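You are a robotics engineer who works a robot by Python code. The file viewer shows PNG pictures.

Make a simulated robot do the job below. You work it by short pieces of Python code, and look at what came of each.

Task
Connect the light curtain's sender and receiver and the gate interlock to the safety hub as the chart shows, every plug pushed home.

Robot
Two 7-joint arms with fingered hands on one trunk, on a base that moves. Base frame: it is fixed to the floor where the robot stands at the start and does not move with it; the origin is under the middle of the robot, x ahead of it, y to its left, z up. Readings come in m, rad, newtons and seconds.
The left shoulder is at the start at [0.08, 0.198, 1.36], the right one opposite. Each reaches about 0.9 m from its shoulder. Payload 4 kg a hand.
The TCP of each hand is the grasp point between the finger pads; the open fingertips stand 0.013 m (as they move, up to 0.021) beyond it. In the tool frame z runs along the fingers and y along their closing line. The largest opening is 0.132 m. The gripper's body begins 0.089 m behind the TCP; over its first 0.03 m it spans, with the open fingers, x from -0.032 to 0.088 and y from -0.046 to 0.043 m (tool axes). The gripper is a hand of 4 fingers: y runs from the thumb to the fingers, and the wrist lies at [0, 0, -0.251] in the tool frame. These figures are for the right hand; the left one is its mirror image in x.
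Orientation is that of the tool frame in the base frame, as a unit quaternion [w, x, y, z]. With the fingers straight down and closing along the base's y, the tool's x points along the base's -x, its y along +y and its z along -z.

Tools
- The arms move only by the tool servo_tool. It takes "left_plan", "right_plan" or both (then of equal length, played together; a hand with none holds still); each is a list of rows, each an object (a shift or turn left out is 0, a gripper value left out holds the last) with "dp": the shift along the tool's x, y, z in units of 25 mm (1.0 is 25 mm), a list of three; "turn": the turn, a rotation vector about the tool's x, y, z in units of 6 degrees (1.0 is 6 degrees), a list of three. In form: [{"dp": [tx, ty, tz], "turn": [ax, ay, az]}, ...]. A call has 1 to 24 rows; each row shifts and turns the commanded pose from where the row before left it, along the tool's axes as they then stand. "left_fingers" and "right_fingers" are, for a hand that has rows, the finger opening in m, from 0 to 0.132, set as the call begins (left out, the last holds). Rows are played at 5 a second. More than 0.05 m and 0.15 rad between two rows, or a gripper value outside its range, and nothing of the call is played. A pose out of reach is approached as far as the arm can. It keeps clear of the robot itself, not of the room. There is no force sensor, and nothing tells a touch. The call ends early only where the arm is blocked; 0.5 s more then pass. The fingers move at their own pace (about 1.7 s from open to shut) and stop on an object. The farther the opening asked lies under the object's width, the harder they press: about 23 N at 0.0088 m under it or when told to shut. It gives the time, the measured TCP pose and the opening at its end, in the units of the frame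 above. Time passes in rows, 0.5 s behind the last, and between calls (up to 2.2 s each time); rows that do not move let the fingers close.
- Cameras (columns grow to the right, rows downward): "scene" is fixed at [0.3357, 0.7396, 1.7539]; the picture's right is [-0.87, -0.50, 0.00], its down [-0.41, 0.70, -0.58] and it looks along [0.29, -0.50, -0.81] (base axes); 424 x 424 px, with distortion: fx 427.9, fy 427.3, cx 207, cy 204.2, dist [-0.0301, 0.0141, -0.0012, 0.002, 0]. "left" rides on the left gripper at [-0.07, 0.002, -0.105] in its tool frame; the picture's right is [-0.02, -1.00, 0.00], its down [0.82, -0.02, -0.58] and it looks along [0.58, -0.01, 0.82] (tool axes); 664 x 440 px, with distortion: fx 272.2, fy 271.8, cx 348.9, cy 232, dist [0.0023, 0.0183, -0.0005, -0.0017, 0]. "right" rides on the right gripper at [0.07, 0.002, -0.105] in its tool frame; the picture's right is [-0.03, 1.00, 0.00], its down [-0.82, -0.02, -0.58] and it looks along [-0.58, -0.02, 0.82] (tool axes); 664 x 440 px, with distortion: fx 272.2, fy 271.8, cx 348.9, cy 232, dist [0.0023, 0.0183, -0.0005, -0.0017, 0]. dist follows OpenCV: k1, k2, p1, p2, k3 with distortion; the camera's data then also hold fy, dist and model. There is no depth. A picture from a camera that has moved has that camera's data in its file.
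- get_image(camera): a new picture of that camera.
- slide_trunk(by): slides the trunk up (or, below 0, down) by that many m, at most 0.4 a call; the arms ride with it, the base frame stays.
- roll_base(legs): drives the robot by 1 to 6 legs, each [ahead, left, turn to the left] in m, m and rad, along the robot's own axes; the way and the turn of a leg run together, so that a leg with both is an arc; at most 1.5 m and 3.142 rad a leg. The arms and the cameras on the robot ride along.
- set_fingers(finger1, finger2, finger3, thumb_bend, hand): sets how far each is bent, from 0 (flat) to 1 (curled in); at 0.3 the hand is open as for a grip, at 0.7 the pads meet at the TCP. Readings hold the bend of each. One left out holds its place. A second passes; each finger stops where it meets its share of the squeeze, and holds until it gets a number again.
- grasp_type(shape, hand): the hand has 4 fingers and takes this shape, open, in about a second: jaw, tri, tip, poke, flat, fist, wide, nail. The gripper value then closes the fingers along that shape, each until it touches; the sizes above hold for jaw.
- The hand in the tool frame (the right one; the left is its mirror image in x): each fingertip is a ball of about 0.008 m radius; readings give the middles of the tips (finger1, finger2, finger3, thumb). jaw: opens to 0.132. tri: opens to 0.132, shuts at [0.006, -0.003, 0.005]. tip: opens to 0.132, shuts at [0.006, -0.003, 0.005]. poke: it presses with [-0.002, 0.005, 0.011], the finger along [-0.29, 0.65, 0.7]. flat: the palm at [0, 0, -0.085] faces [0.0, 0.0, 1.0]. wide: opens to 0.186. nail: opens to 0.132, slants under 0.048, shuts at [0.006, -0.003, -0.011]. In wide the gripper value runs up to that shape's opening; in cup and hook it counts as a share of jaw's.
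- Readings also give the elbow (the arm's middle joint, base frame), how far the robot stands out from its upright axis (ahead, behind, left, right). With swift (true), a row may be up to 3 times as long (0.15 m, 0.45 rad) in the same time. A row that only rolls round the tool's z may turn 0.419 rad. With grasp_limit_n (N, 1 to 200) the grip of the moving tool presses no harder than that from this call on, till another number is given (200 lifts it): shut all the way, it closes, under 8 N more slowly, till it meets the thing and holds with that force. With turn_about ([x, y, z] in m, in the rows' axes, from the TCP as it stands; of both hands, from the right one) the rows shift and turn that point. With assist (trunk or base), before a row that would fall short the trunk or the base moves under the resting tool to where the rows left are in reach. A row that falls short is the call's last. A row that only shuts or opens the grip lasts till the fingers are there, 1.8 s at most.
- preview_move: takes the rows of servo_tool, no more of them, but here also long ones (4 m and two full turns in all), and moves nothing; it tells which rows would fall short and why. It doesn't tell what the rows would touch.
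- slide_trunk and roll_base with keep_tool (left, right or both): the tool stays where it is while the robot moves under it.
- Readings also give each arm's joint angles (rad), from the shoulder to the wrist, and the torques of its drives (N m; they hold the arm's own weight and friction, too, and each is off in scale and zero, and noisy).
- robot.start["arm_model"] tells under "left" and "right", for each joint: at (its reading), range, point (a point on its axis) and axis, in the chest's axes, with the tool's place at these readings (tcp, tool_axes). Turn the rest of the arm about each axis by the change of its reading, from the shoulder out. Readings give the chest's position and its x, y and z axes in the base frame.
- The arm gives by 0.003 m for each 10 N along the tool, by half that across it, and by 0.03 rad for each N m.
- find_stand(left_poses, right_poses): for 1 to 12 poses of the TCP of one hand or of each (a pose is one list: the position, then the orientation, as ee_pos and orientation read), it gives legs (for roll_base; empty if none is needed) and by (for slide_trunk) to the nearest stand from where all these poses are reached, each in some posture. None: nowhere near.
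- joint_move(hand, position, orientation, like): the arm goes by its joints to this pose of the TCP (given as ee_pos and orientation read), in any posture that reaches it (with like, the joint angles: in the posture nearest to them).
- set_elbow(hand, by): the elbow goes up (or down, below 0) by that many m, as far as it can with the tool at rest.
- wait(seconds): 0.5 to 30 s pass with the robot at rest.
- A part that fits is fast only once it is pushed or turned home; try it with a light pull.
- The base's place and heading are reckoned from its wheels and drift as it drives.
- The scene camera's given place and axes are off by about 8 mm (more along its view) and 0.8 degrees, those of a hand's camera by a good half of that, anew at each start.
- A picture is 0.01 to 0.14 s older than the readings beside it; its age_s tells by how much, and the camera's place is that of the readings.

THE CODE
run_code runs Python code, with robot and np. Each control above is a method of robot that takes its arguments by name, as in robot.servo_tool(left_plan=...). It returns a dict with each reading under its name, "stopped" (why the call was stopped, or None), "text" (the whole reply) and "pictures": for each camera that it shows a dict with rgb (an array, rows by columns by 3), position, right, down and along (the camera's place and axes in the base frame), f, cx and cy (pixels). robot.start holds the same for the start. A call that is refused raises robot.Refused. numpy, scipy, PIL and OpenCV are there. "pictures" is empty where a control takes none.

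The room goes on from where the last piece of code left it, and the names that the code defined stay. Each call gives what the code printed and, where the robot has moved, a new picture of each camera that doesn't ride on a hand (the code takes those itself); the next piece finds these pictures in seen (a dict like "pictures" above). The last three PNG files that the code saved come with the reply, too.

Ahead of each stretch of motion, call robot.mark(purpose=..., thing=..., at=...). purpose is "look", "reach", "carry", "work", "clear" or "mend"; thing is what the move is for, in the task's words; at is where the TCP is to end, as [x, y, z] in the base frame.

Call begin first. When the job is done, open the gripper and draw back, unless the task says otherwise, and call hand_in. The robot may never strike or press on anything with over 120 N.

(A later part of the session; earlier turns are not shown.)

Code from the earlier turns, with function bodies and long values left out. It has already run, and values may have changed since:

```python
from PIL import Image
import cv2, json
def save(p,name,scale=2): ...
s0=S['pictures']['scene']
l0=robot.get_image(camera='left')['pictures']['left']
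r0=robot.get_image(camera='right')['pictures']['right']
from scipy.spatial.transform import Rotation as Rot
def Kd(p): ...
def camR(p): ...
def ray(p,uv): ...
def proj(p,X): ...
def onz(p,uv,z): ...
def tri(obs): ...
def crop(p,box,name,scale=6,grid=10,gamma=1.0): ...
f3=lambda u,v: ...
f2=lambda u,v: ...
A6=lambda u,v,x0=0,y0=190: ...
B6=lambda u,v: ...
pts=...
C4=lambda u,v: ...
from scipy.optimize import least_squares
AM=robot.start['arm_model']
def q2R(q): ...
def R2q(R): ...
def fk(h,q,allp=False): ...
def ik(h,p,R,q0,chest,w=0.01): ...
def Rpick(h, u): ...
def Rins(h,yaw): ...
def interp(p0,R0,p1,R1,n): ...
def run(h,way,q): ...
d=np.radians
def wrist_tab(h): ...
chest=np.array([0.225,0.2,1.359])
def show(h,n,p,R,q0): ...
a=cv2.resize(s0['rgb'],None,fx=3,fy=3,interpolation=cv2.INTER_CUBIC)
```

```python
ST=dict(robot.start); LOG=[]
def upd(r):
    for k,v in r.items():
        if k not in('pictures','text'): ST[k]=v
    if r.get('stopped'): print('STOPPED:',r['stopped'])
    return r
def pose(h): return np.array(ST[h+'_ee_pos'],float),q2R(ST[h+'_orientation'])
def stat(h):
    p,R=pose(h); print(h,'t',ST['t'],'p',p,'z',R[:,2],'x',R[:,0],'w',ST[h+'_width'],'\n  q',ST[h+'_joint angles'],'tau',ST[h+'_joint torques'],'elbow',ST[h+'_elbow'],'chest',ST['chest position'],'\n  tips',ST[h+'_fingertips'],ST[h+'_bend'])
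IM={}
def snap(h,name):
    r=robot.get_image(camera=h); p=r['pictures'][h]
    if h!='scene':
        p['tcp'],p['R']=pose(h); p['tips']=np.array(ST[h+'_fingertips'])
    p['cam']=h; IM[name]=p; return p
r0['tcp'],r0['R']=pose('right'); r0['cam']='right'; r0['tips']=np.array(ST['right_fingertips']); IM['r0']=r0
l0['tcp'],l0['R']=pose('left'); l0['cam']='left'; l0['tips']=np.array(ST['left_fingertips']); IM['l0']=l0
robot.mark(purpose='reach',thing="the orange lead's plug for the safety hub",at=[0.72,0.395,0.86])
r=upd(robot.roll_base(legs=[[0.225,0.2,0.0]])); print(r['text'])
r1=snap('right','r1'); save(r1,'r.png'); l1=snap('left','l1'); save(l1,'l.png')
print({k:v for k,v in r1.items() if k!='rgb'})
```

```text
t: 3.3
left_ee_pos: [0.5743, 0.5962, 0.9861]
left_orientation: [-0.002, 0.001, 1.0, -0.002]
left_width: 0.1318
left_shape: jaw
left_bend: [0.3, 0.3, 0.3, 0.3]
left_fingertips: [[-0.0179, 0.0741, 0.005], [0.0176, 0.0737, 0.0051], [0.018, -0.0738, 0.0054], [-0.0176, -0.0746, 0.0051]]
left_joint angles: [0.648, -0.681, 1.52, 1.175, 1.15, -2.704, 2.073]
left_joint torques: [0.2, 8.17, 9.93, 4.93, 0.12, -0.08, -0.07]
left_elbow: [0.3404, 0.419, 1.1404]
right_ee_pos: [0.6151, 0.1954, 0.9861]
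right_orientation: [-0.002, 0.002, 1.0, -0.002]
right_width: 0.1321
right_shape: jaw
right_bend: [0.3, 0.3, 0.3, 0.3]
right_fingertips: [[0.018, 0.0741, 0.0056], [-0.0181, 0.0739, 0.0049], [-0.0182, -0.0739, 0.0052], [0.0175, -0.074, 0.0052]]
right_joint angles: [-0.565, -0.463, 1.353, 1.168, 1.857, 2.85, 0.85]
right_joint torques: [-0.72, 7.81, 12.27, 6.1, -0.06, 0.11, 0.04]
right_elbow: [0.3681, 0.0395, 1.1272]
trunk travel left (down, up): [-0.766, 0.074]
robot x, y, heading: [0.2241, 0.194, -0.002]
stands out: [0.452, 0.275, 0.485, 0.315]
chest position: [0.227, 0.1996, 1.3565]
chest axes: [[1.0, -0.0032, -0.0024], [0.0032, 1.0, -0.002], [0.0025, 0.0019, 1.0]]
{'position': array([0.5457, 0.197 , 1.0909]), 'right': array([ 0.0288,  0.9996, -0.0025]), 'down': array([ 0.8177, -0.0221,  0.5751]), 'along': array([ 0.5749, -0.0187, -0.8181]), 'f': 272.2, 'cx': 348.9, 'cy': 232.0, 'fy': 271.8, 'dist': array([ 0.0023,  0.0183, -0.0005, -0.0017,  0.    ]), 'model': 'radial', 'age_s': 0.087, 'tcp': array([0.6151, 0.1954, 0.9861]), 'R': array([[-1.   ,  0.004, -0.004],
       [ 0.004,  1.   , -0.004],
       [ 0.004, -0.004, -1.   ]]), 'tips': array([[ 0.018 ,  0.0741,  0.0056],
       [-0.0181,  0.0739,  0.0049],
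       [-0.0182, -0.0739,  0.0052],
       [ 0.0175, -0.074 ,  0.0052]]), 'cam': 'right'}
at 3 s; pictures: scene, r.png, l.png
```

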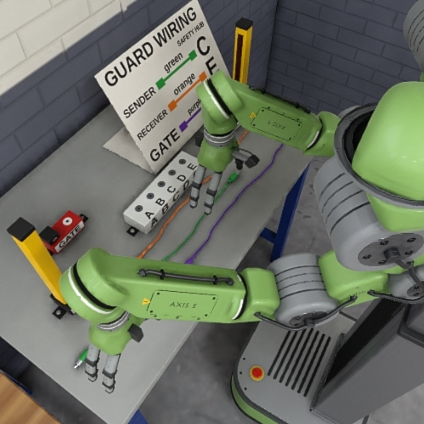

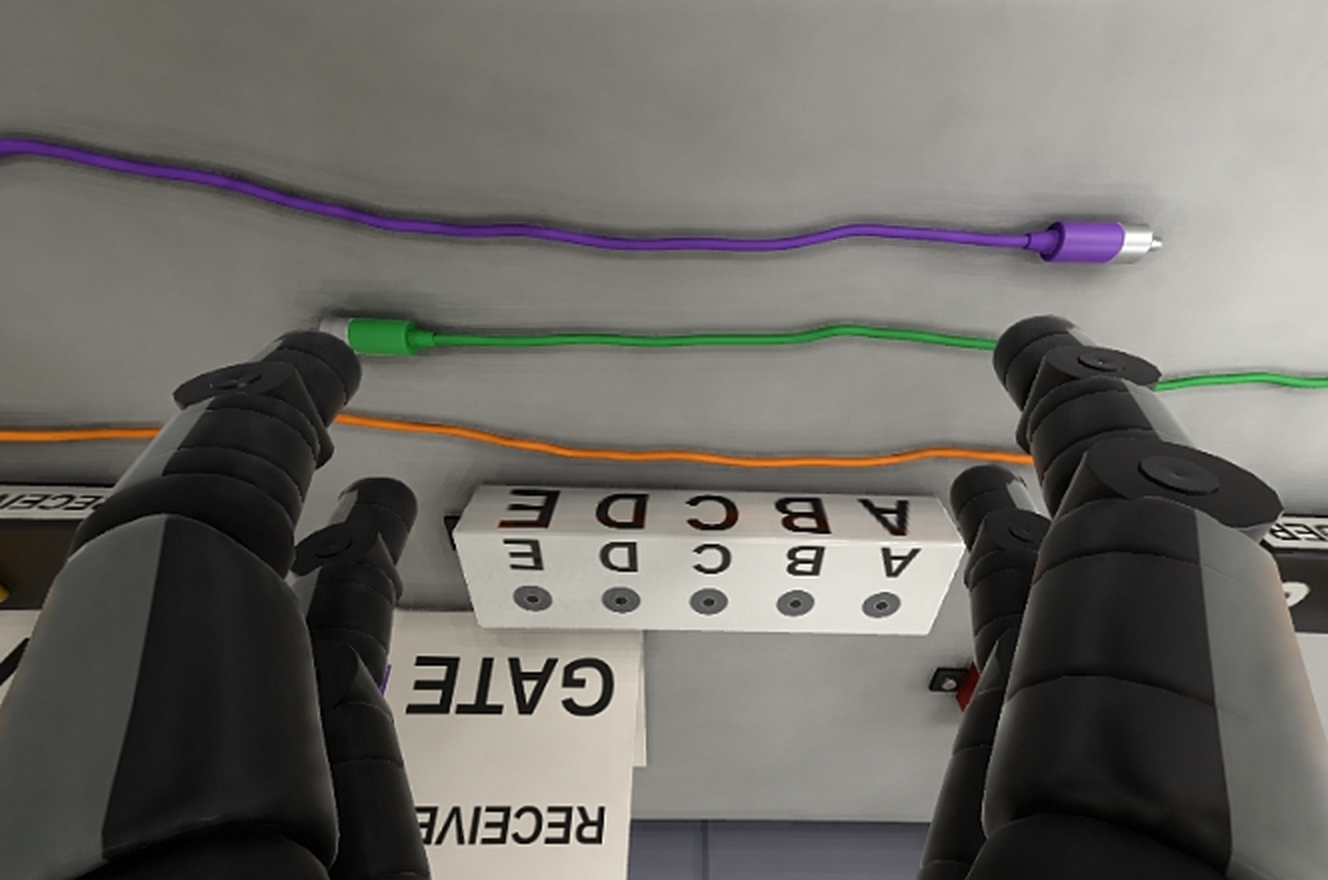

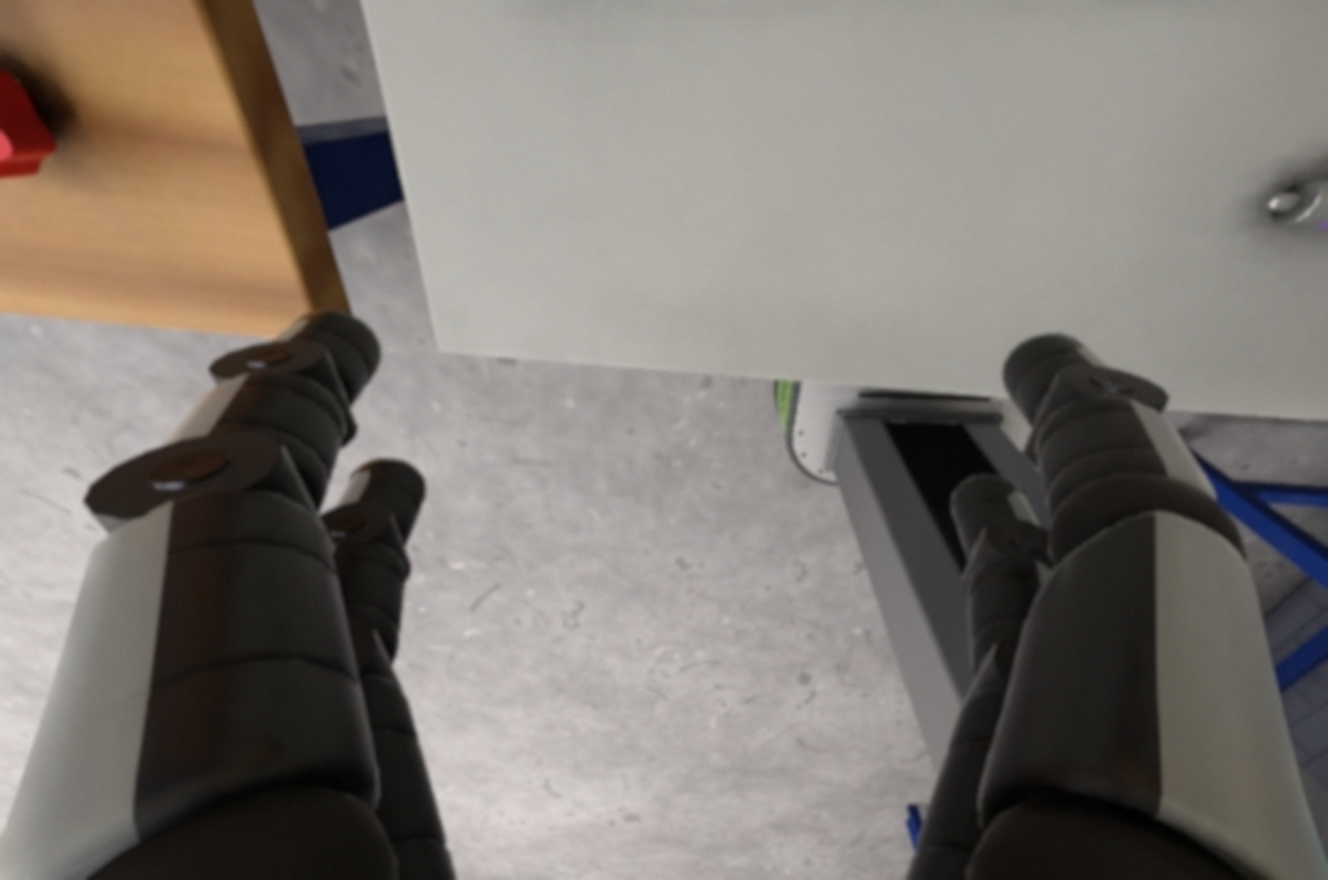

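```python
crop(r1,(500,95,600,145),'a.png',12)
crop(r1,(240,275,470,325),'b.png',6)
def blob(p,uv,r=12,mode='dark'):
    # centre of the socket's ring by an ellipse fit to its outer edge
    g=cv2.cvtColor(p['rgb'],cv2.COLOR_RGB2GRAY).astype(np.float32) if mode!='white' else p['rgb'].min(2).astype(np.float32)
    c=np.array(uv,float)
    from scipy.ndimage import map_coordinates
    for it in range(3):
        P=[]
        for a in np.linspace(0,2*np.pi,48,endpoint=False):
            t=np.arange(r*0.3,r,0.1); v=map_coordinates(g,[c[1]+t*np.sin(a),c[0]+t*np.cos(a)],order=3)
            gr=np.gradient(v)*(1 if mode=='dark' else -1); i=np.argmax(gr); P.append(c+t[i]*np.array([np.cos(a),np.sin(a)]))
        P=np.array(P,np.float32)
        for k in range(3):
            (cx,cy),(A,B),ang=cv2.fitEllipse(P); th=np.radians(ang); Q=(P-[cx,cy])@np.array([[np.cos(th),-np.sin(th)],[np.sin(th),np.cos(th)]]); e=np.abs(np.hypot(Q[:,0]/A*2,Q[:,1]/B*2)-1)
            if k<2: P=P[e<=np.percentile(e,85)]
        c=np.array([cx,cy])
    return c,(round(A,1),round(B,1),round(ang),round(float(e.mean()),3))
OBS=[]
for n,uv in [('E',(533,599)),('D',(621,600)),('C',(709,602)),('B',(795,603)),('A',(881,605))]:
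    c,i=blob(r1,f2(*uv),12); print(n,c,i,onz(r1,c,.89)); OBS.append(('r1',n,c))
for n,uv,m in [('E',(851,799),'dark'),('D',(911,799),'dark'),('recv',(573,783),'white')]:
    c,i=blob(r0,f2(*uv),9,m); print(n,c,i); OBS.append(('r0',n,c))
IM['s0']=s0; s0['cam']='scene'
for n in 'A B C D E recv gate sender'.split():
    c,i=blob(s0,pts[n][0],6.5,'dark' if len(n)==1 else 'white'); print(n,c,i); OBS.append(('s0',n,c))
for n in 'ABCDE':
    print(n,tri([(IM[a],c) for a,b,c in OBS if b==n and a!='s0']) if n in 'DE' else '',tri([(IM[a],c) for a,b,c in OBS if b==n]))
```

```text
E [265.8593 298.6669] (12.7, 19.8, 100, 0.007) [0.7733 0.0995 0.89  ]
D [310.0436 299.444 ] (12.9, 19.3, 95, 0.006) [0.7759 0.1474 0.89  ]
C [353.8113 300.3038] (13.2, 18.8, 88, 0.008) [0.7786 0.1952 0.89  ]
B [397.2733 301.1681] (12.9, 18.8, 82, 0.008) [0.7813 0.2429 0.89  ]
A [440.1186 302.1533] (12.3, 19.5, 78, 0.007) [0.7842 0.2902 0.89  ]
E [425.6951 395.8848] (11.1, 17.8, 81, 0.031)
D [454.3576 395.849 ] (13.4, 14.8, 100, 0.065)
recv [286.1676 390.8938] (7.4, 15.6, 93, 0.015)
A [138.4368 208.0529] (6.7, 8.0, 67, 0.009)
B [149.9247 195.5241] (6.3, 7.6, 80, 0.013)
C [160.9671 183.5942] (6.1, 7.4, 84, 0.006)
D [171.6118 172.1655] (5.6, 7.5, 86, 0.01)
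E [181.8768 161.1474] (5.5, 7.2, 92, 0.011)
recv [226.5693 118.5427] (5.3, 8.1, 91, 0.012)
gate [ 67.0055 220.8751] (7.5, 9.6, 69, 0.007)
sender [ 83.2153 275.1304] (9.0, 10.5, 58, 0.009)
A  (array([0.7924, 0.2944, 0.8814]), [0.0014104084414641152, 0.00141040844146425])
B  (array([0.7913, 0.246 , 0.8794]), [0.001916368138011564, 0.0019163681380114123])
C  (array([0.7905, 0.1967, 0.8766]), [0.002870692225290738, 0.0028706922252908344])
D (array([0.7688, 0.1493, 0.8952]), [0.0009073204017697157, 0.0009073204017698342]) (array([0.7811, 0.1527, 0.8862]), [0.006283340974553646, 0.003067393423551179, 0.005425352836150788])
E (array([0.7629, 0.1043, 0.8979]), [0.001172622349138954, 0.0011726223491390956]) (array([0.776 , 0.1066, 0.8885]), [0.007742540542722347, 0.002840503155577051, 0.006752018660358208])
at 3 s; pictures: a.png, b.png
```

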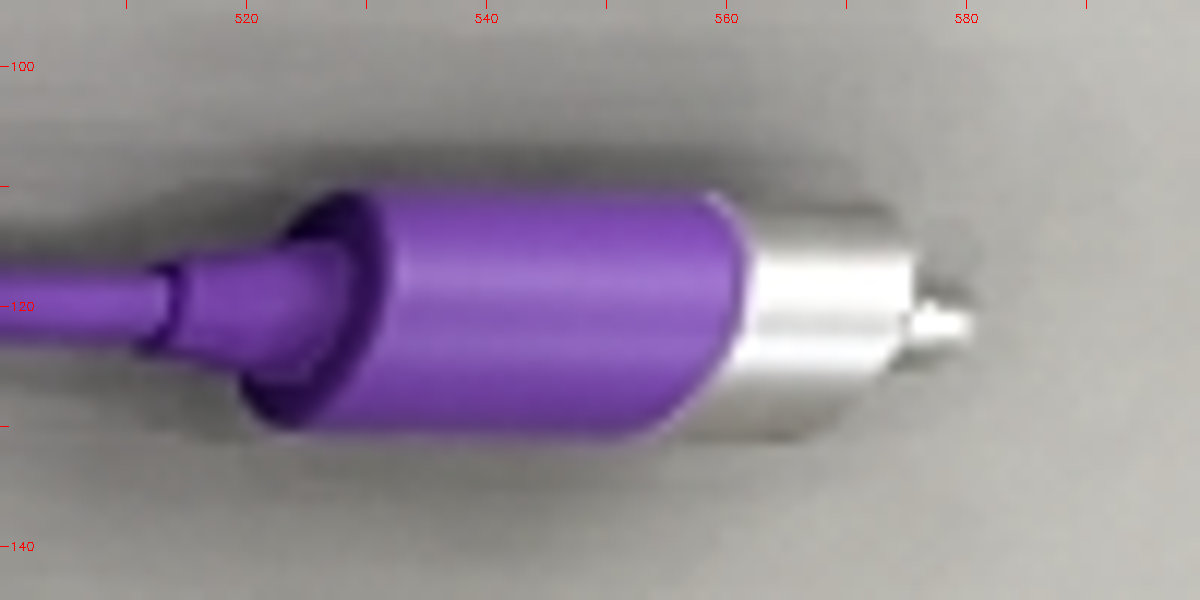

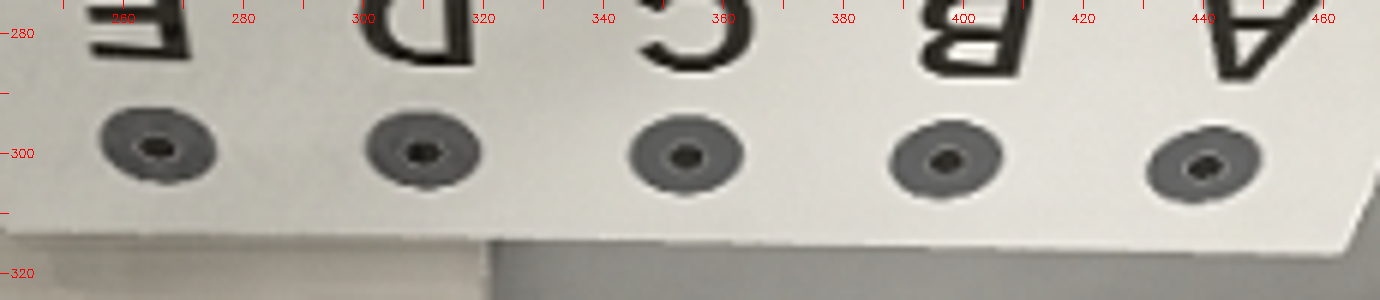

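```python
CMD={h:pose(h) for h in('left','right')}
def path(p0,R0,way,vmax=0.03,wmax=0.135,n=None,nmin=2):
    """way: list of (p,R); smooth path through/near them with eased timing"""
    P=[p0]+[np.array(w[0],float) for w in way]; Rs=[R0]+[w[1] for w in way]
    dense=[(p0,R0)]
    for i in range(len(way)): dense+=interp(P[i],Rs[i],P[i+1],Rs[i+1],60)
    DP=np.array([x[0] for x in dense]); DR=Rot.from_matrix(np.array([x[1] for x in dense]))
    if len(way)>1:   # round the corners
        from scipy.ndimage import uniform_filter1d
        pad=15; E=np.vstack([2*DP[0]-DP[pad:0:-1],DP,2*DP[-1]-DP[-2:-pad-2:-1]]); DP=uniform_filter1d(E,2*pad+1,axis=0)[pad:-pad]
    ds=np.maximum(np.linalg.norm(np.diff(DP,axis=0),axis=1)/vmax,(DR[1:]*DR[:-1].inv()).magnitude()/wmax)+1e-9
    s=np.r_[0,np.cumsum(ds)]; L=s[-1]
    if n is None: n=max(nmin,int(np.ceil(L+(1.5 if L>2 else 0.5))))
    w=np.ones(n)
    if n>=4: w[0]=w[-1]=0.45; w[1]=w[-2]=0.85
    t=np.cumsum(w)/w.sum()*L; t[-1]=L
    from scipy.spatial.transform import Slerp
    sl=Slerp(s,DR); t=np.clip(t,0,L)
    return [(np.array([np.interp(x,s,DP[:,k]) for k in range(3)]),sl(x).as_matrix()) for x in t]
def rows(p,R,poses):
    out=[]
    for p1,R1 in poses:
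        out.append({'dp':(R.T@(p1-p)/0.025).tolist(),'turn':(Rot.from_matrix(R.T@R1).as_rotvec()/np.radians(6)).tolist()}); p,R=p1,R1
    return out
def go(plans,fingers={},preview=False,extra=0,vmax=0.03,wmax=0.135,n=None,**kw):
    if n is None: n=max(len(path(*CMD[h],w,vmax,wmax)) for h,w in plans.items())
    a={}
    for h,w in plans.items():
        ps=path(*CMD[h],w,vmax,wmax,n); ps+= [ps[-1]]*extra; a[h+'_plan']=rows(*CMD[h],ps)
    if preview:
        r=robot.preview_move(**a); print(n,'rows',r['text']); return r
    for h,f in fingers.items(): a[h+'_fingers']=f
    r=upd(robot.servo_tool(**a,**kw))
    for h,w in plans.items():
        CMD[h]=(np.array(w[-1][0],float),w[-1][1]); p,R=pose(h)
        print(h,'err mm',((p-CMD[h][0])*1000).round(1),'deg',np.degrees(Rot.from_matrix(R@CMD[h][1].T).as_rotvec()).round(2)); stat(h)
    LOG.append(r['text']); return r
Rp=Rpick('right',(0.045,1))
go({'right':[((0.72,0.385,0.93),Rp)]},preview=True)
robot.mark(purpose='reach',thing="the orange lead's plug for the safety hub",at=[0.72,0.392,0.862])
r=go({'right':[((0.72,0.385,0.93),Rp)]},{'right':0.034})
print(r['text'][:300], r['pictures'].keys())
r2=snap('right','r2'); save(r2,'r.png')
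```

```text
13 rows every row is in reach
right fingertips at the last pose, as now bent (base frame): [[0.643, 0.368, 0.927], [0.644, 0.404, 0.927], [0.792, 0.398, 0.927], [0.791, 0.362, 0.927]]
right err mm [-0.8 -2.2  2.9] deg [ 0.16 -0.   -0.18]
right t 7.0 p [0.7192 0.3828 0.9329] z [ 0.0001  0.0028 -1.    ] x [-0.0481 -0.9988 -0.0028] w 0.0343 
  q [-0.75, 0.536, 0.649, 0.506, 2.438, 2.079, 0.089] tau [-0.1, 18.24, 12.75, 6.13, -0.02, -0.02, 0.03] elbow [0.4912, 0.1742, 1.1849] chest [0.2275, 0.1992, 1.3599] 
  tips [[0.0183, 0.0246, 0.0049], [-0.0174, 0.0254, 0.005], [-0.0182, -0.0253, 0.005], [0.0178, -0.0253, 0.0055]] [0.6, 0.6, 0.6, 0.6]
t: 7.0
left_ee_pos: [0.5736, 0.5965, 0.9859]
left_orientation: [-0.001, 0.001, 1.0, -0.001]
left_width: 0.1318
left_shape: jaw
left_bend: [0.3, 0.3, 0.3, 0.3]
left_fingertips: [[-0.0179, 0.0741, 0.005], [0.0176, 0.0737, 0.0051], [0.018, -0.0738, 0.0054], [-0.0176, -0.0746, 0.0051]]
left_joint angles dict_keys([])
at 7 s; pictures: scene, r.png
```

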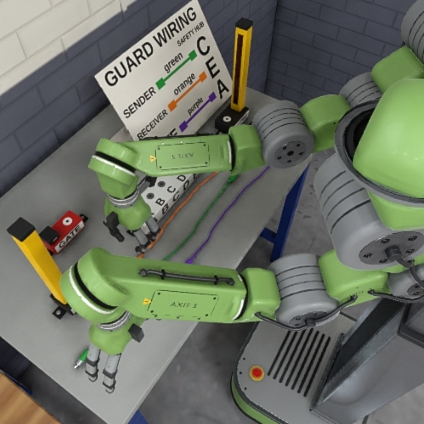

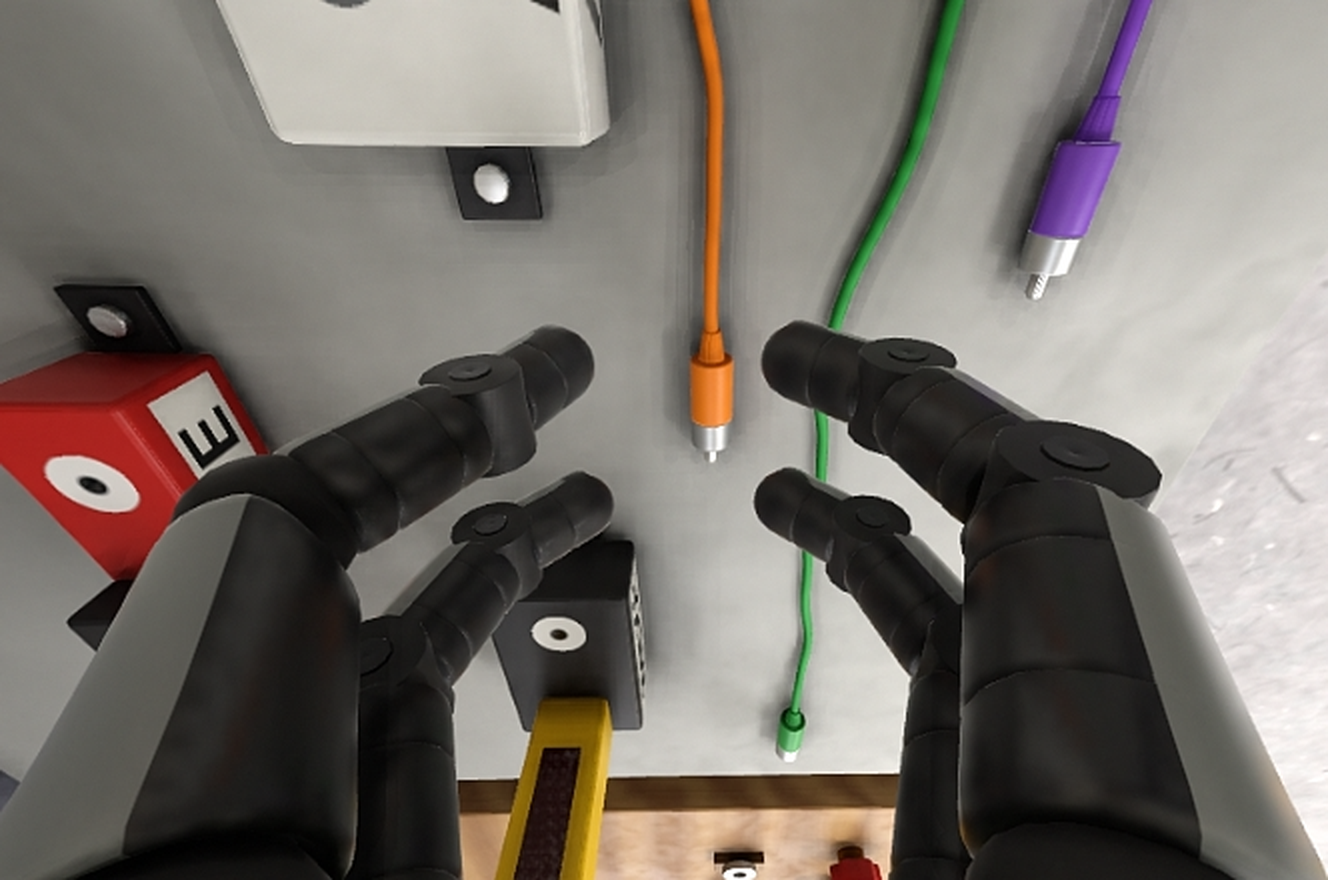

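```python
def over(p,box,name,scale,pts3=None,pts2=None,gamma=1.0,grid=10):
    a=crop(p,box,name,scale,grid,gamma); x0,y0=int(box[0]),int(box[1])
    L=[]
    if pts3 is not None: L+=[(uv,(0,255,255)) for uv in np.atleast_2d(proj(p,pts3))]
    if pts2 is not None: L+=[(uv,(255,0,255)) for uv in np.atleast_2d(pts2)]
    for uv,c in L: cv2.circle(a,(int((uv[0]-x0+.5)*scale),int((uv[1]-y0+.5)*scale)),1,c,-1)
    Image.fromarray(a).save(name)
def ballpts(p,c,r=0.008,n=40):
    v=c-p['position']; D=np.linalg.norm(v); v=v/D; a=np.cross(v,[0.3,0.5,0.8]); a/=np.linalg.norm(a); b=np.cross(v,a)
    t=np.linspace(0,2*np.pi,n); rr=r*np.sqrt(1-(r/D)**2); return c-v*r*r/D+rr*(np.outer(np.cos(t),a)+np.outer(np.sin(t),b))
P=np.vstack([ballpts(r2,r2['tcp']+r2['R']@t) for t in r2['tips']])
over(r2,(240,145,440,285),'a.png',6,P,gamma=0.7)
crop(r2,(490,35,580,160),'b.png',8)
print(onz(r2,f2(712,390),.855),onz(r2,f2(1075,190),.855),onz(r1,(540,120.5),.855))
```

```text
[0.7152 0.4101 0.855 ] [0.6015 0.3506 0.855 ] [0.6044 0.351  0.855 ]
at 7 s; pictures: a.png, b.png
```

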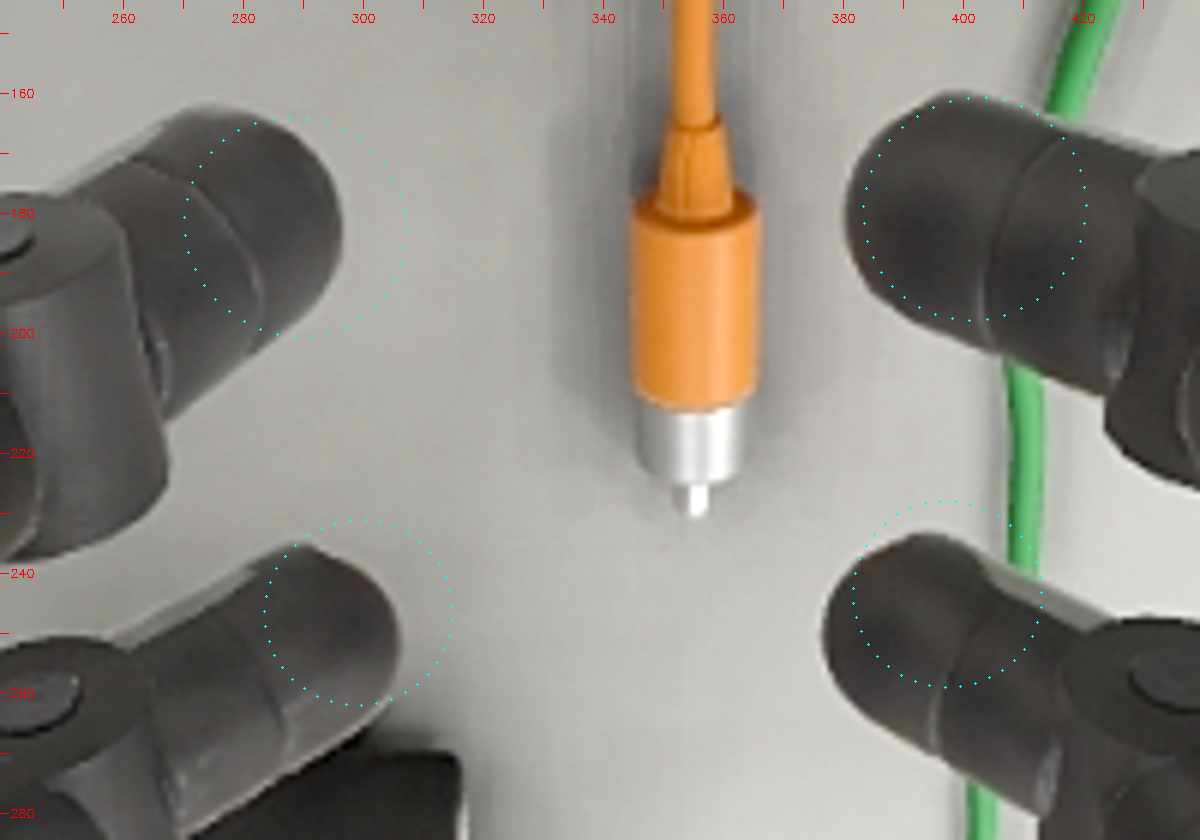

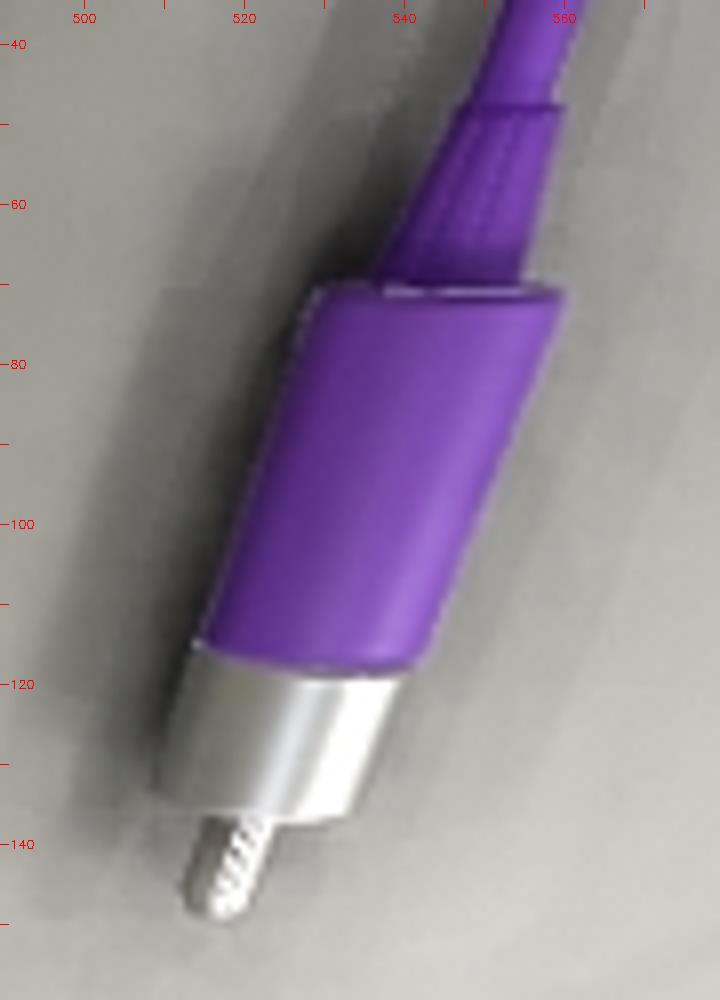

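```python
from scipy.ndimage import map_coordinates
for n in('r0','r1','r2'):
    p=IM[n]; print(n,p['R'].T@(p['position']-p['tcp']),(p['R'].T@camR(p)).T.ravel())
for n in('l0','l1'):
    p=IM[n]; print(n,p['R'].T@(p['position']-p['tcp']),(p['R'].T@camR(p)).T.ravel())
def orth(M):
    U,_,V=np.linalg.svd(M); return U@V
MNT={}
for h,ns in(('right',('r0','r1','r2')),('left',('l0','l1'))):
    MNT[h]=(np.array([0.07 if h=='right' else -0.07,0.002,-0.105]),orth(np.mean([IM[n]['R'].T@camR(IM[n]) for n in ns],0)))
CAL={'right':np.zeros(6),'left':np.zeros(6),'scene':np.zeros(6)}
def cam(p,cal=None,dp=None):
    c=CAL[p['cam']] if cal is None else cal
    R=orth(camR(p)); pos=np.array(p['position'])+R@c[:3]; R=R@Rot.from_rotvec(c[3:]).as_matrix()
    if dp is not None: pos=pos+dp[:3]; R=Rot.from_rotvec(dp[3:]).as_matrix()@R
    q={k:p[k] for k in('rgb','f','fy','cx','cy','dist','cam')}; q.update(position=pos,right=R[:,0],down=R[:,1],along=R[:,2]); return q
def tool_of(p):
    t,M=MNT[p['cam']]; R=orth(camR(p))@M.T; return np.array(p['position'])-R@t,R
def toolcam(p,cal=None):
    t,M=MNT[p['cam']]; q=dict(p); q.update(position=t,right=M[:,0],down=M[:,1],along=M[:,2]); return cam(q,cal)
DIM=dict(r=0.0078,s0=0.012,s1=0.037,s2=0.047,rr0=0.0045,rr1=0.003,pin=0.009)
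def plug_model(C,f,a,D=None):
    """edge points (3D) and a second point giving the outward side. f: collar face centre, a: axis toward the cord"""
    D=D or DIM; r=D['r']; v=C-f; v=v-a*(v@a); dist=np.linalg.norm(v); e1=v/dist; e2=np.cross(a,e1)
    X=[];O=[];K=[]
    for sg in(1,-1):
        al=np.arccos(r/dist); n=np.cos(al)*e1+sg*np.sin(al)*e2
        for s in np.linspace(D['s0']+.002,D['s1']-.002,10): X.append(f+a*s+r*n);O.append(X[-1]+0.001*n);K.append(0)
    for t in np.linspace(-1.0,1.0,9):
        n=np.cos(t)*e1+np.sin(t)*e2; X.append(f+a*D['s0']+r*n); O.append(X[-1]-0.001*a);K.append(1)
    behind=(C-f)@a>D['s1']
    for t in(-1.25,-1.05,1.05,1.25):
        n=(-1 if behind else 1)*np.cos(t)*e1+np.sin(t)*e2; X.append(f+a*D['s1']+r*n); O.append(X[-1]+0.001*a);K.append(2)
    return np.array(X),np.array(O),np.array(K)
def chroma(p,col):
    a=p['rgb'].astype(np.float32); R,G,B=a[...,0],a[...,1],a[...,2]
    c={'o':R-B,'g':G-(R+B)/2,'p':B-G}[col]; return c
def plug_meas(q,f,a,col,w=3.0):
    X,O,K=plug_model(q['position'],f,a); u=proj(q,X); n=proj(q,O)-u; n/=np.linalg.norm(n,axis=1)[:,None]
    ch=chroma(q,col); t=np.arange(-w,w+.01,.1); M=[];ok=[]
    for ui,ni in zip(u,n):
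        v=map_coordinates(ch,[ui[1]+t*ni[1],ui[0]+t*ni[0]],order=1,mode='nearest'); hi=v[:len(v)//2].max(); lo=v[len(v)//2:].min()
        g=np.maximum(-np.gradient(v),0)**2; good=hi>22 and lo<0.35*hi and g.sum()>0 and 3<ui[0]<q['rgb'].shape[1]-3 and 3<ui[1]<q['rgb'].shape[0]-3
        M.append(ui+ni*((g@t)/g.sum() if good else 0)); ok.append(good)
    return np.array(M),n,np.array(ok)
def plug_res(q,f,a,meas,D=None):
    M,n,ok=meas; X,O,K=plug_model(q['position'],f,a,D); return (((proj(q,X)-M)*n).sum(1))[ok]
def flat(v,z): return np.array([v[0],v[1],z]),-np.array([np.cos(v[2]),np.sin(v[2]),0])
def fit_flat(q,v0,col,z,its=(6,4,3,2.5)):
    v=np.array(v0,float)
    for w in its:
        m=plug_meas(q,*flat(v,z),col,w); r=least_squares(lambda v:plug_res(q,*flat(v,z),m),v,loss='soft_l1',f_scale=.4,x_scale=[.001,.001,.03]); v=r.x
    return v,m,r.fun
PL={}
for im,n,v0,col in[('r2','oL',(0.7165,0.434,1.53),'o'),('r2','pL',(0.603,0.375,1.52),'p'),('r1','pL',(0.606,0.375,1.52),'p')]:
    v,m,res=fit_flat(cam(IM[im]),v0,col,.855); print(im,n,v,res.round(1)); PL[(im,n)]=(v,m,col)
def ball_meas(p,cs,w=6):
    g=cv2.cvtColor(p['rgb'],cv2.COLOR_RGB2GRAY).astype(np.float32); out=[]
    for c,(rad,a0,a1) in cs:
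        P=[]
        for a in np.radians(np.linspace(a0,a1,14)):
            t=np.arange(rad-w,rad+w,.1); v=map_coordinates(g,[c[1]+t*np.sin(a),c[0]+t*np.cos(a)],order=3); P.append(c+t[np.argmax(np.gradient(v))]*np.array([np.cos(a),np.sin(a)]))
        out.append(np.array(P))
    return out
B2=ball_meas(r2,[(np.array([399,179.]),(18.5,110,270)),(np.array([392,249.]),(15.5,120,280)),(np.array([290,251.]),(15.5,-100,45)),(np.array([278,182.]),(18.5,-100,60))],4)
for P in B2:
    r=least_squares(lambda c:np.hypot(*(P-c[:2]).T)-c[2],[*P.mean(0),15]); print(r.x,r.fun.round(1))
over(r2,(240,145,440,285),'a.png',6,pts2=np.vstack(B2+[PL[('r2','oL')][1][0]]),gamma=0.7)
```

```text
r0 [ 0.0708  0.0016 -0.1049] [-0.0264  0.9997 -0.0012 -0.8172 -0.0223 -0.5759 -0.5757 -0.0142  0.8175]
r1 [ 0.0698  0.0009 -0.1045] [-0.0248  0.9997 -0.0016 -0.8155 -0.0211 -0.5783 -0.5782 -0.0131  0.8159]
r2 [ 0.0693  0.0028 -0.1061] [-0.0254  0.9997  0.0012 -0.8153 -0.02   -0.5788 -0.5785 -0.0157  0.8155]
l0 [-0.0686  0.0017 -0.1068] [-0.0246 -0.9997 -0.0014  0.8168 -0.0192 -0.5766  0.5765 -0.0153  0.817 ]
l1 [-0.0689  0.0015 -0.1055] [-0.0232 -0.9997  0.004   0.8173 -0.0213 -0.576   0.5758 -0.0101  0.8176]
r2 oL [0.7168 0.4335 1.5132] [ 0.1  0.1  0.1  0.1  0.1  0.1  0.1  0.1  0.  -0.1  0.   0.   0.1  0.1
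  0.1  0.1  0.1  0.1  0.1 -0.1 -0.1  0.2  0.2  0.2  0.3  0.2  0.3  0.5
  0.3  1.   1.2  1.1  1. ]
r2 pL [0.6041 0.3743 1.4986] [0.3 0.4 0.4 0.4 0.5 0.6 0.6 0.5 0.7 0.8 0.6 0.6 0.6 0.6 0.5 0.5 0.5 0.4
 0.5 0.4 0.1 0.1 0.  0.1 0.3 0.5 0.3 0.3 0.4 1.6 1.6 2. ]
r1 pL [0.6053 0.3743 1.5404] [ 0.9  0.8  0.7  0.6  0.5  0.4  0.3  0.1 -0.2 -0.2 -0.   0.1  0.2  0.2
  0.3  0.4  0.5  0.6  0.5  0.7 -0.4 -0.1  0.  -0.3 -0.1 -0.1  0.2  0.4
  0.3]
[400.5937 180.3613  20.1752] [-0.1 -0.5  0.3  0.1  0.3  0.2  0.  -0.  -0.  -0.1 -0.4 -0.5  0.2  0.4]
[393.5798 250.4566  16.8204] [-0.2 -0.2  0.1  0.1  0.2  0.3  0.1  0.1 -0.2 -0.1 -0.5 -0.3  0.3  0.3]
[289.538  252.1201  16.4098] [ 0.4  0.5 -0.4 -0.6 -0.4 -0.2  0.1  0.3  0.2  0.4  0.2  0.  -0.  -0.4]
[276.2075 182.7677  20.2394] [ 0.7 -0.1 -0.5 -0.3 -0.2 -0.1  0.2  0.1  0.2  0.2  0.2 -0.1 -0.1 -0.2]
at 7 s; pictures: a.png
```

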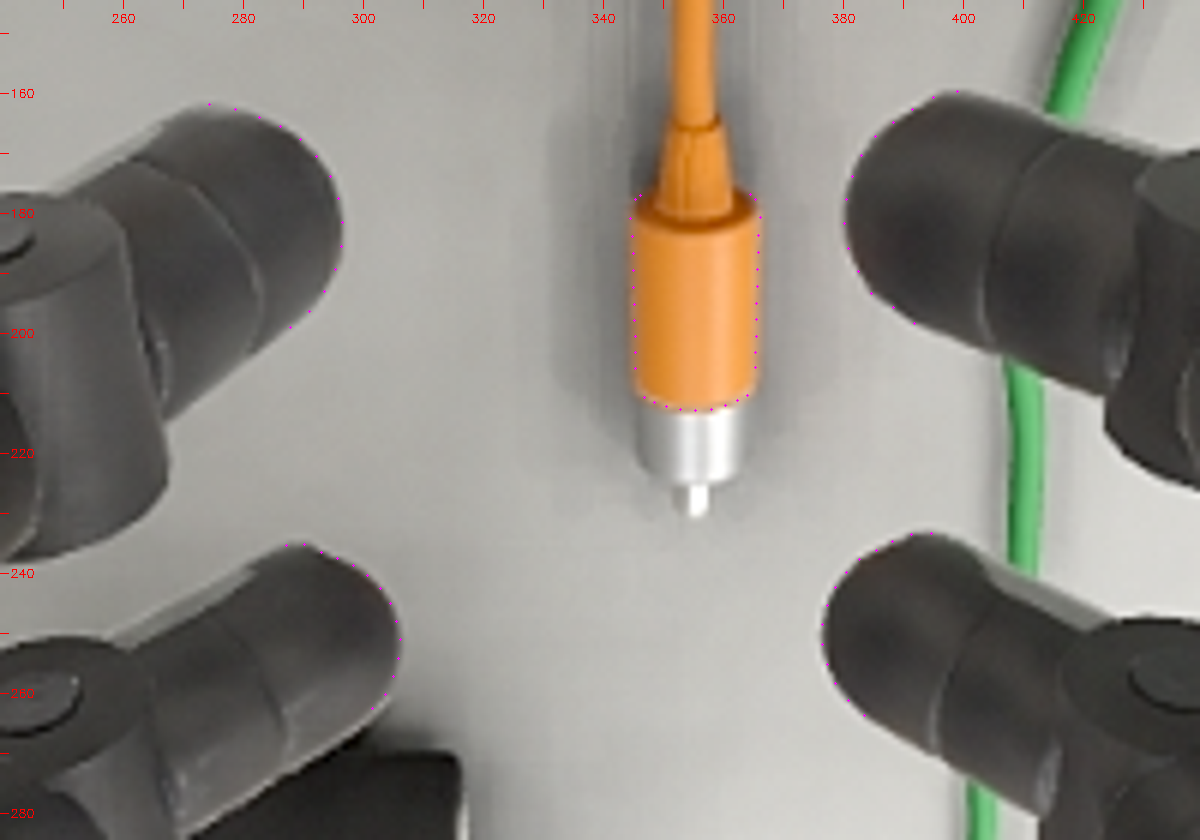

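```python
def tipsnom(w,dz=0): 
    y=w/2+0.008; return np.array([[.018,y,.005+dz],[-.018,y,.005+dz],[-.018,-y,.005+dz],[.018,-y,.005+dz]])
BALL=[('r2',tipsnom(0.0343),B2)]
# open-hand balls
B1=ball_meas(r1,[(np.array([517,179.]),(21,140,290)),(np.array([493,250.]),(18,150,290)),(np.array([190,257.]),(18,-120,20)),(np.array([159,187.]),(21,-120,30))],5)
BALL.append(('r1',tipsnom(0.132),B1))
OBS=[o for o in OBS if not(o[0]=='r0' and o[1] in 'DE')]
for n,uv in [('E',(425.3,398.6)),('D',(455.2,399))]:
    c,i=blob(r0,uv,7.5,'dark'); print(n,c,i); OBS.append(('r0',n,np.array(uv)))
for n,uv,rr in [('sender',(558,634),16),('gate',(92,484),28)]:
    c,i=blob(r2,f2(*uv),rr,'white'); print(n,c,i); OBS.append(('r2',n,c))
OBS+= [('r2','hubscrew',np.array(f2(492,184))),('s0','hubscrew',np.array(A6(793,244))),('r2','gatescrew',np.array(f2(107,320))),('r1','gatescrew',np.array(f2(949,684)))]
for n,v0,col in[('oL',(0.722,0.436,1.53),'o'),('pL',(0.614,0.379,1.52),'p'),('gL',(0.686,0.667,1.52),'g')]:
    v,m,res=fit_flat(cam(s0),v0,col,.855,its=(3,2.5,2)); print(n,v,m[2].sum(),res.std()); PL[('s0',n)]=(v,m,col)
v,m,res=fit_flat(cam(r2),(0.675,0.665,1.52),'g',.855,its=(5,3,2,2)); print(v,res.round(1)); PL[('r2','gL')]=(v,m,'g')
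v,m,res=fit_flat(cam(r1),(0.643,0.035,-1.62),'g',.855); print(v,res.round(1)); PL[('r1','gR')]=(v,m,'g')
v,m,res=fit_flat(cam(r0),(0.651,0.039,-1.62),'g',.855,its=(3,2.5,2)); print(v,res.round(1)); PL[('r0','gR')]=(v,m,'g')
PT={};PV={};DP={};ZT=[0.846]
def BA(verbose=True):
    names=sorted({b for a,b,c in OBS}); ims=sorted({a for a,b,c in OBS}|{a for a,b in PL}); pls=sorted({b for a,b in PL})
    hs=['right','left','scene']
    for n in names:
        if n not in PT:
            o=[(cam(IM[a]),c) for a,b,c in OBS if b==n]; PT[n]=tri(o)[0] if len(o)>1 else onz(*o[0],.885)
    for n in pls:
        if n not in PV: PV[n]=[v[0] for (a,b),v in PL.items() if b==n][0]
    x0=np.concatenate([CAL[h] for h in hs]+[[ZT[0],DIM['r'],DIM['s1']]]+[PT[n] for n in names]+[PV[n] for n in pls]+[DP.get(i,np.zeros(6)) for i in ims])
    def un(x):
        k=0; cal={h:x[6*i:6*i+6] for i,h in enumerate(hs)}; zt,r,s1=x[18:21]; k=21
        pt={n:x[k+3*i:k+3*i+3] for i,n in enumerate(names)}; k+=3*len(names)
        pv={n:x[k+3*i:k+3*i+3] for i,n in enumerate(pls)}; k+=3*len(pls)
        dp={n:x[k+6*i:k+6*i+6] for i,n in enumerate(ims)}
        return cal,zt,dict(DIM,r=r,s1=s1),pt,pv,dp
    def f(x,rep=False):
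        cal,zt,D,pt,pv,dp=un(x); res=[]; Q={i:cam(IM[i],cal[IM[i]['cam']],dp[i]) for i in ims}
        for h in hs: res.append(cal[h]/(np.array([.005,.005,.01,.008,.008,.008])*(1.8 if h=='scene' else 1)))
        for i in ims: res.append(dp[i]/(np.array([.006,.006,.0008,.002,.002,.008]) if i in('r0','l0') else np.array([.0008]*3+[.002]*3) if IM[i]['cam']!='scene' else 1e-5))
        for a,b,c in OBS:
            e=proj(Q[a],pt[b])-c; res.append(e/(1.0 if 'screw' in b else .3))
            if rep: print(a,b,e.round(2))
        for (a,b),(v,m,col) in PL.items():
            e=plug_res(Q[a],*flat(pv[b],zt+D['r']),m,D); res.append(e/(1.2 if a!='s0' else 2))
            if rep: print(a,b,'plug',e.mean().round(2),e.std().round(2))
        for a,T,B in BALL:
            q=toolcam(IM[a],cal[IM[a]['cam']])
            for t,P in zip(T,B):
                v=t-q['position']; Dn=np.linalg.norm(v); K,dd=Kd(q); n=cv2.undistortPoints(P[:,None,:].astype(float),K,dd)[:,0]; n=np.c_[n,np.ones(len(n))]@camR(q).T; n/=np.linalg.norm(n,axis=1)[:,None]
                e=(np.arccos(n@v/Dn)*Dn-0.008); res.append(e/0.0008)
                if rep: print(a,'ball mm',(e*1000).mean().round(2),(e*1000).std().round(2))
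        hub=[pt[n] for n in 'ABCDE']; res.append(np.diff([p[2] for p in hub])/1e-4); res.append(np.diff(hub,2,axis=0).ravel()/1e-4)
        if 'sender' in pt and 'recv' in pt: res.append([(pt['sender'][2]-pt['recv'][2])/2e-4])
        return np.concatenate(res)
    r=least_squares(f,x0,x_scale=0.001,loss='soft_l1',f_scale=2,max_nfev=25); cal,zt,D,pt,pv,dp=un(r.x)
    if verbose: f(r.x,True)
    sd=np.sqrt(np.diag(np.linalg.pinv(r.jac.T@r.jac))); sdu=un(sd)
    CAL.update(cal); ZT[0]=zt; DIM.update(D); PT.update(pt); PV.update(pv); DP.update(dp)
    print('cal',cal,'\nsd',sdu[0],'\nzt',zt,sdu[1],D)
    for n in names: print(n,pt[n],sdu[3][n])
    for n in pls: print(n,pv[n],sdu[4][n])
    if verbose: print(dp)
BA()
```

```text
E [425.3173 398.5523] (6.0, 13.1, 84, 0.016)
D [455.2516 399.0802] (6.5, 12.9, 79, 0.027)
sender [279.1195 316.4602] (16.8, 27.4, 97, 0.007)
gate [ 45.6386 241.4377] (23.2, 49.9, 112, 0.004)
oL [0.7214 0.4377 1.5488] 33 0.14677004513108355
pL [0.6136 0.3812 1.5272] 33 0.16377059457441379
gL [0.6862 0.6682 1.5165] 33 0.1733793586240644
[0.6618 0.5056 1.4046] []
[ 0.6371  0.2326 -1.6236] [-0.1 -0.1 -0.   0.1  0.1  0.1  0.1  0.1 -0.1 -0.2]
[ 0.6493  0.0377 -1.7031] [-0.1  0.2  0.3  0.3  0.4  0.4  0.5  0.5  0.6  0.7  0.4  0.4  0.4  0.4
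  0.3  0.3  0.2  0.2  0.1  0.2  0.1 -0.  -0.1 -0.   0.1  0.1  0.2  0.2
  0.3 -0.   0.3  0.5  0.4]
r1 E [ 0.39 -0.43]
r1 D [ 0.28 -0.14]
r1 C [0.09 0.07]
r1 B [-0.29  0.29]
r1 A [-0.29  0.41]
r0 recv [-1.36  0.59]
s0 A [-0.7   0.32]
s0 B [-0.39  0.17]
s0 C [-0.12 -0.05]
s0 D [ 0.13 -0.32]
s0 E [ 0.36 -0.56]
s0 recv [-0.25 -0.06]
s0 gate [-0.73 -0.8 ]
s0 sender [0.11 0.49]
r0 E [-8.18 -0.37]
r0 D [-8.   -0.07]
r2 sender [0.03 0.01]
r2 gate [ 0.06 -0.  ]
r2 hubscrew [-1.52 -0.82]
s0 hubscrew [0.31 1.97]
r2 gatescrew [-0.33  0.18]
r1 gatescrew [-1.25  1.06]
r2 oL plug -0.35 0.19
r2 pL plug -0.28 0.25
r1 pL plug -0.16 0.41
s0 oL plug -0.13 1.02
s0 pL plug -0.2 1.17
s0 gL plug 0.07 0.43
code12:44: RuntimeWarning: Mean of empty slice.
  if rep: print(a,b,'plug',e.mean().round(2),e.std().round(2))
numpy/_core/_methods.py:144: RuntimeWarning: invalid value encountered in scalar divide
  ret = ret.dtype.type(ret / rcount)
numpy/_core/_methods.py:222: RuntimeWarning: Degrees of freedom <= 0 for slice
  ret = _var(a, axis=axis, dtype=dtype, out=out, ddof=ddof,
numpy/_core/_methods.py:180: RuntimeWarning: invalid value encountered in divide
  arrmean = um.true_divide(arrmean, div, out=arrmean,
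numpy/_core/_methods.py:214: RuntimeWarning: invalid value encountered in scalar divide
  ret = ret.dtype.type(ret / rcount)
r2 gL plug nan nan
r1 gR plug 0.71 0.17
r0 gR plug -19.25 78.34
r2 ball mm -0.25 0.36
r2 ball mm -0.26 0.3
r2 ball mm -0.2 0.27
r2 ball mm 0.2 0.35
r1 ball mm 0.22 0.2
r1 ball mm 0.42 0.8
r1 ball mm -0.27 0.32
r1 ball mm 0.08 0.36
cal {'right': array([ 0.0038, -0.0006,  0.0076,  0.0009,  0.0019, -0.0021]), 'left': array([-0.,  0., -0.,  0.,  0., -0.]), 'scene': array([ 0.0012, -0.0007, -0.0018,  0.0014,  0.0008, -0.0006])} 
sd {'right': array([0.0005, 0.0006, 0.0003, 0.0047, 0.0035, 0.0019]), 'left': array([0.005, 0.005, 0.01 , 0.008, 0.008, 0.008]), 'scene': array([0.0069, 0.0068, 0.0097, 0.0062, 0.0064, 0.0055])} 
zt 0.8474873736191161 0.0024309503604756488 {'r': np.float64(0.007126514605570154), 's0': 0.012, 's1': np.float64(0.03497937187265413), 's2': 0.047, 'rr0': 0.0045, 'rr1': 0.003, 'pin': 0.009}
A [0.7907 0.2954 0.8838] [0.0032 0.0011 0.0023]
B [0.7876 0.248  0.8838] [0.0032 0.0009 0.0023]
C [0.7846 0.2006 0.8839] [0.0032 0.0011 0.0023]
D [0.7816 0.1531 0.8839] [0.0032 0.0015 0.0023]
E [0.7786 0.1054 0.884 ] [0.0032 0.0019 0.0023]
gate [0.92   0.4139 0.887 ] [0.0051 0.002  0.0024]
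gatescrew [0.9149 0.3718 0.8538] [0.0085 0.0025 0.0065]
hubscrew [0.7836 0.3401 0.8389] [0.0043 0.0015 0.0081]
recv [ 0.7548 -0.1001  0.8825] [0.0035 0.0041 0.0021]
sender [0.7895 0.5084 0.8826] [0.0034 0.0029 0.0021]
gL [0.6859 0.6671 1.5165] [0.0045 0.0046 0.1347]
gR [ 0.6411  0.2201 -1.6237] [0.0026 0.0393 0.0575]
oL [0.7188 0.433  1.5132] [0.0027 0.0019 0.0262]
pL [0.6103 0.3756 1.4988] [0.0019 0.0013 0.0169]
{'r0': array([-0.0079,  0.0037,  0.0007,  0.0005,  0.0019,  0.0021]), 'r1': array([ 0.0018,  0.0008,  0.0005,  0.0006, -0.0008,  0.0004]), 'r2': array([ 0.0056, -0.0005, -0.0005, -0.0001, -0.0016, -0.0004]), 's0': array([-0.,  0.,  0.,  0.,  0.,  0.])}
at 7 s; pictures: none, as the robot has not moved
```

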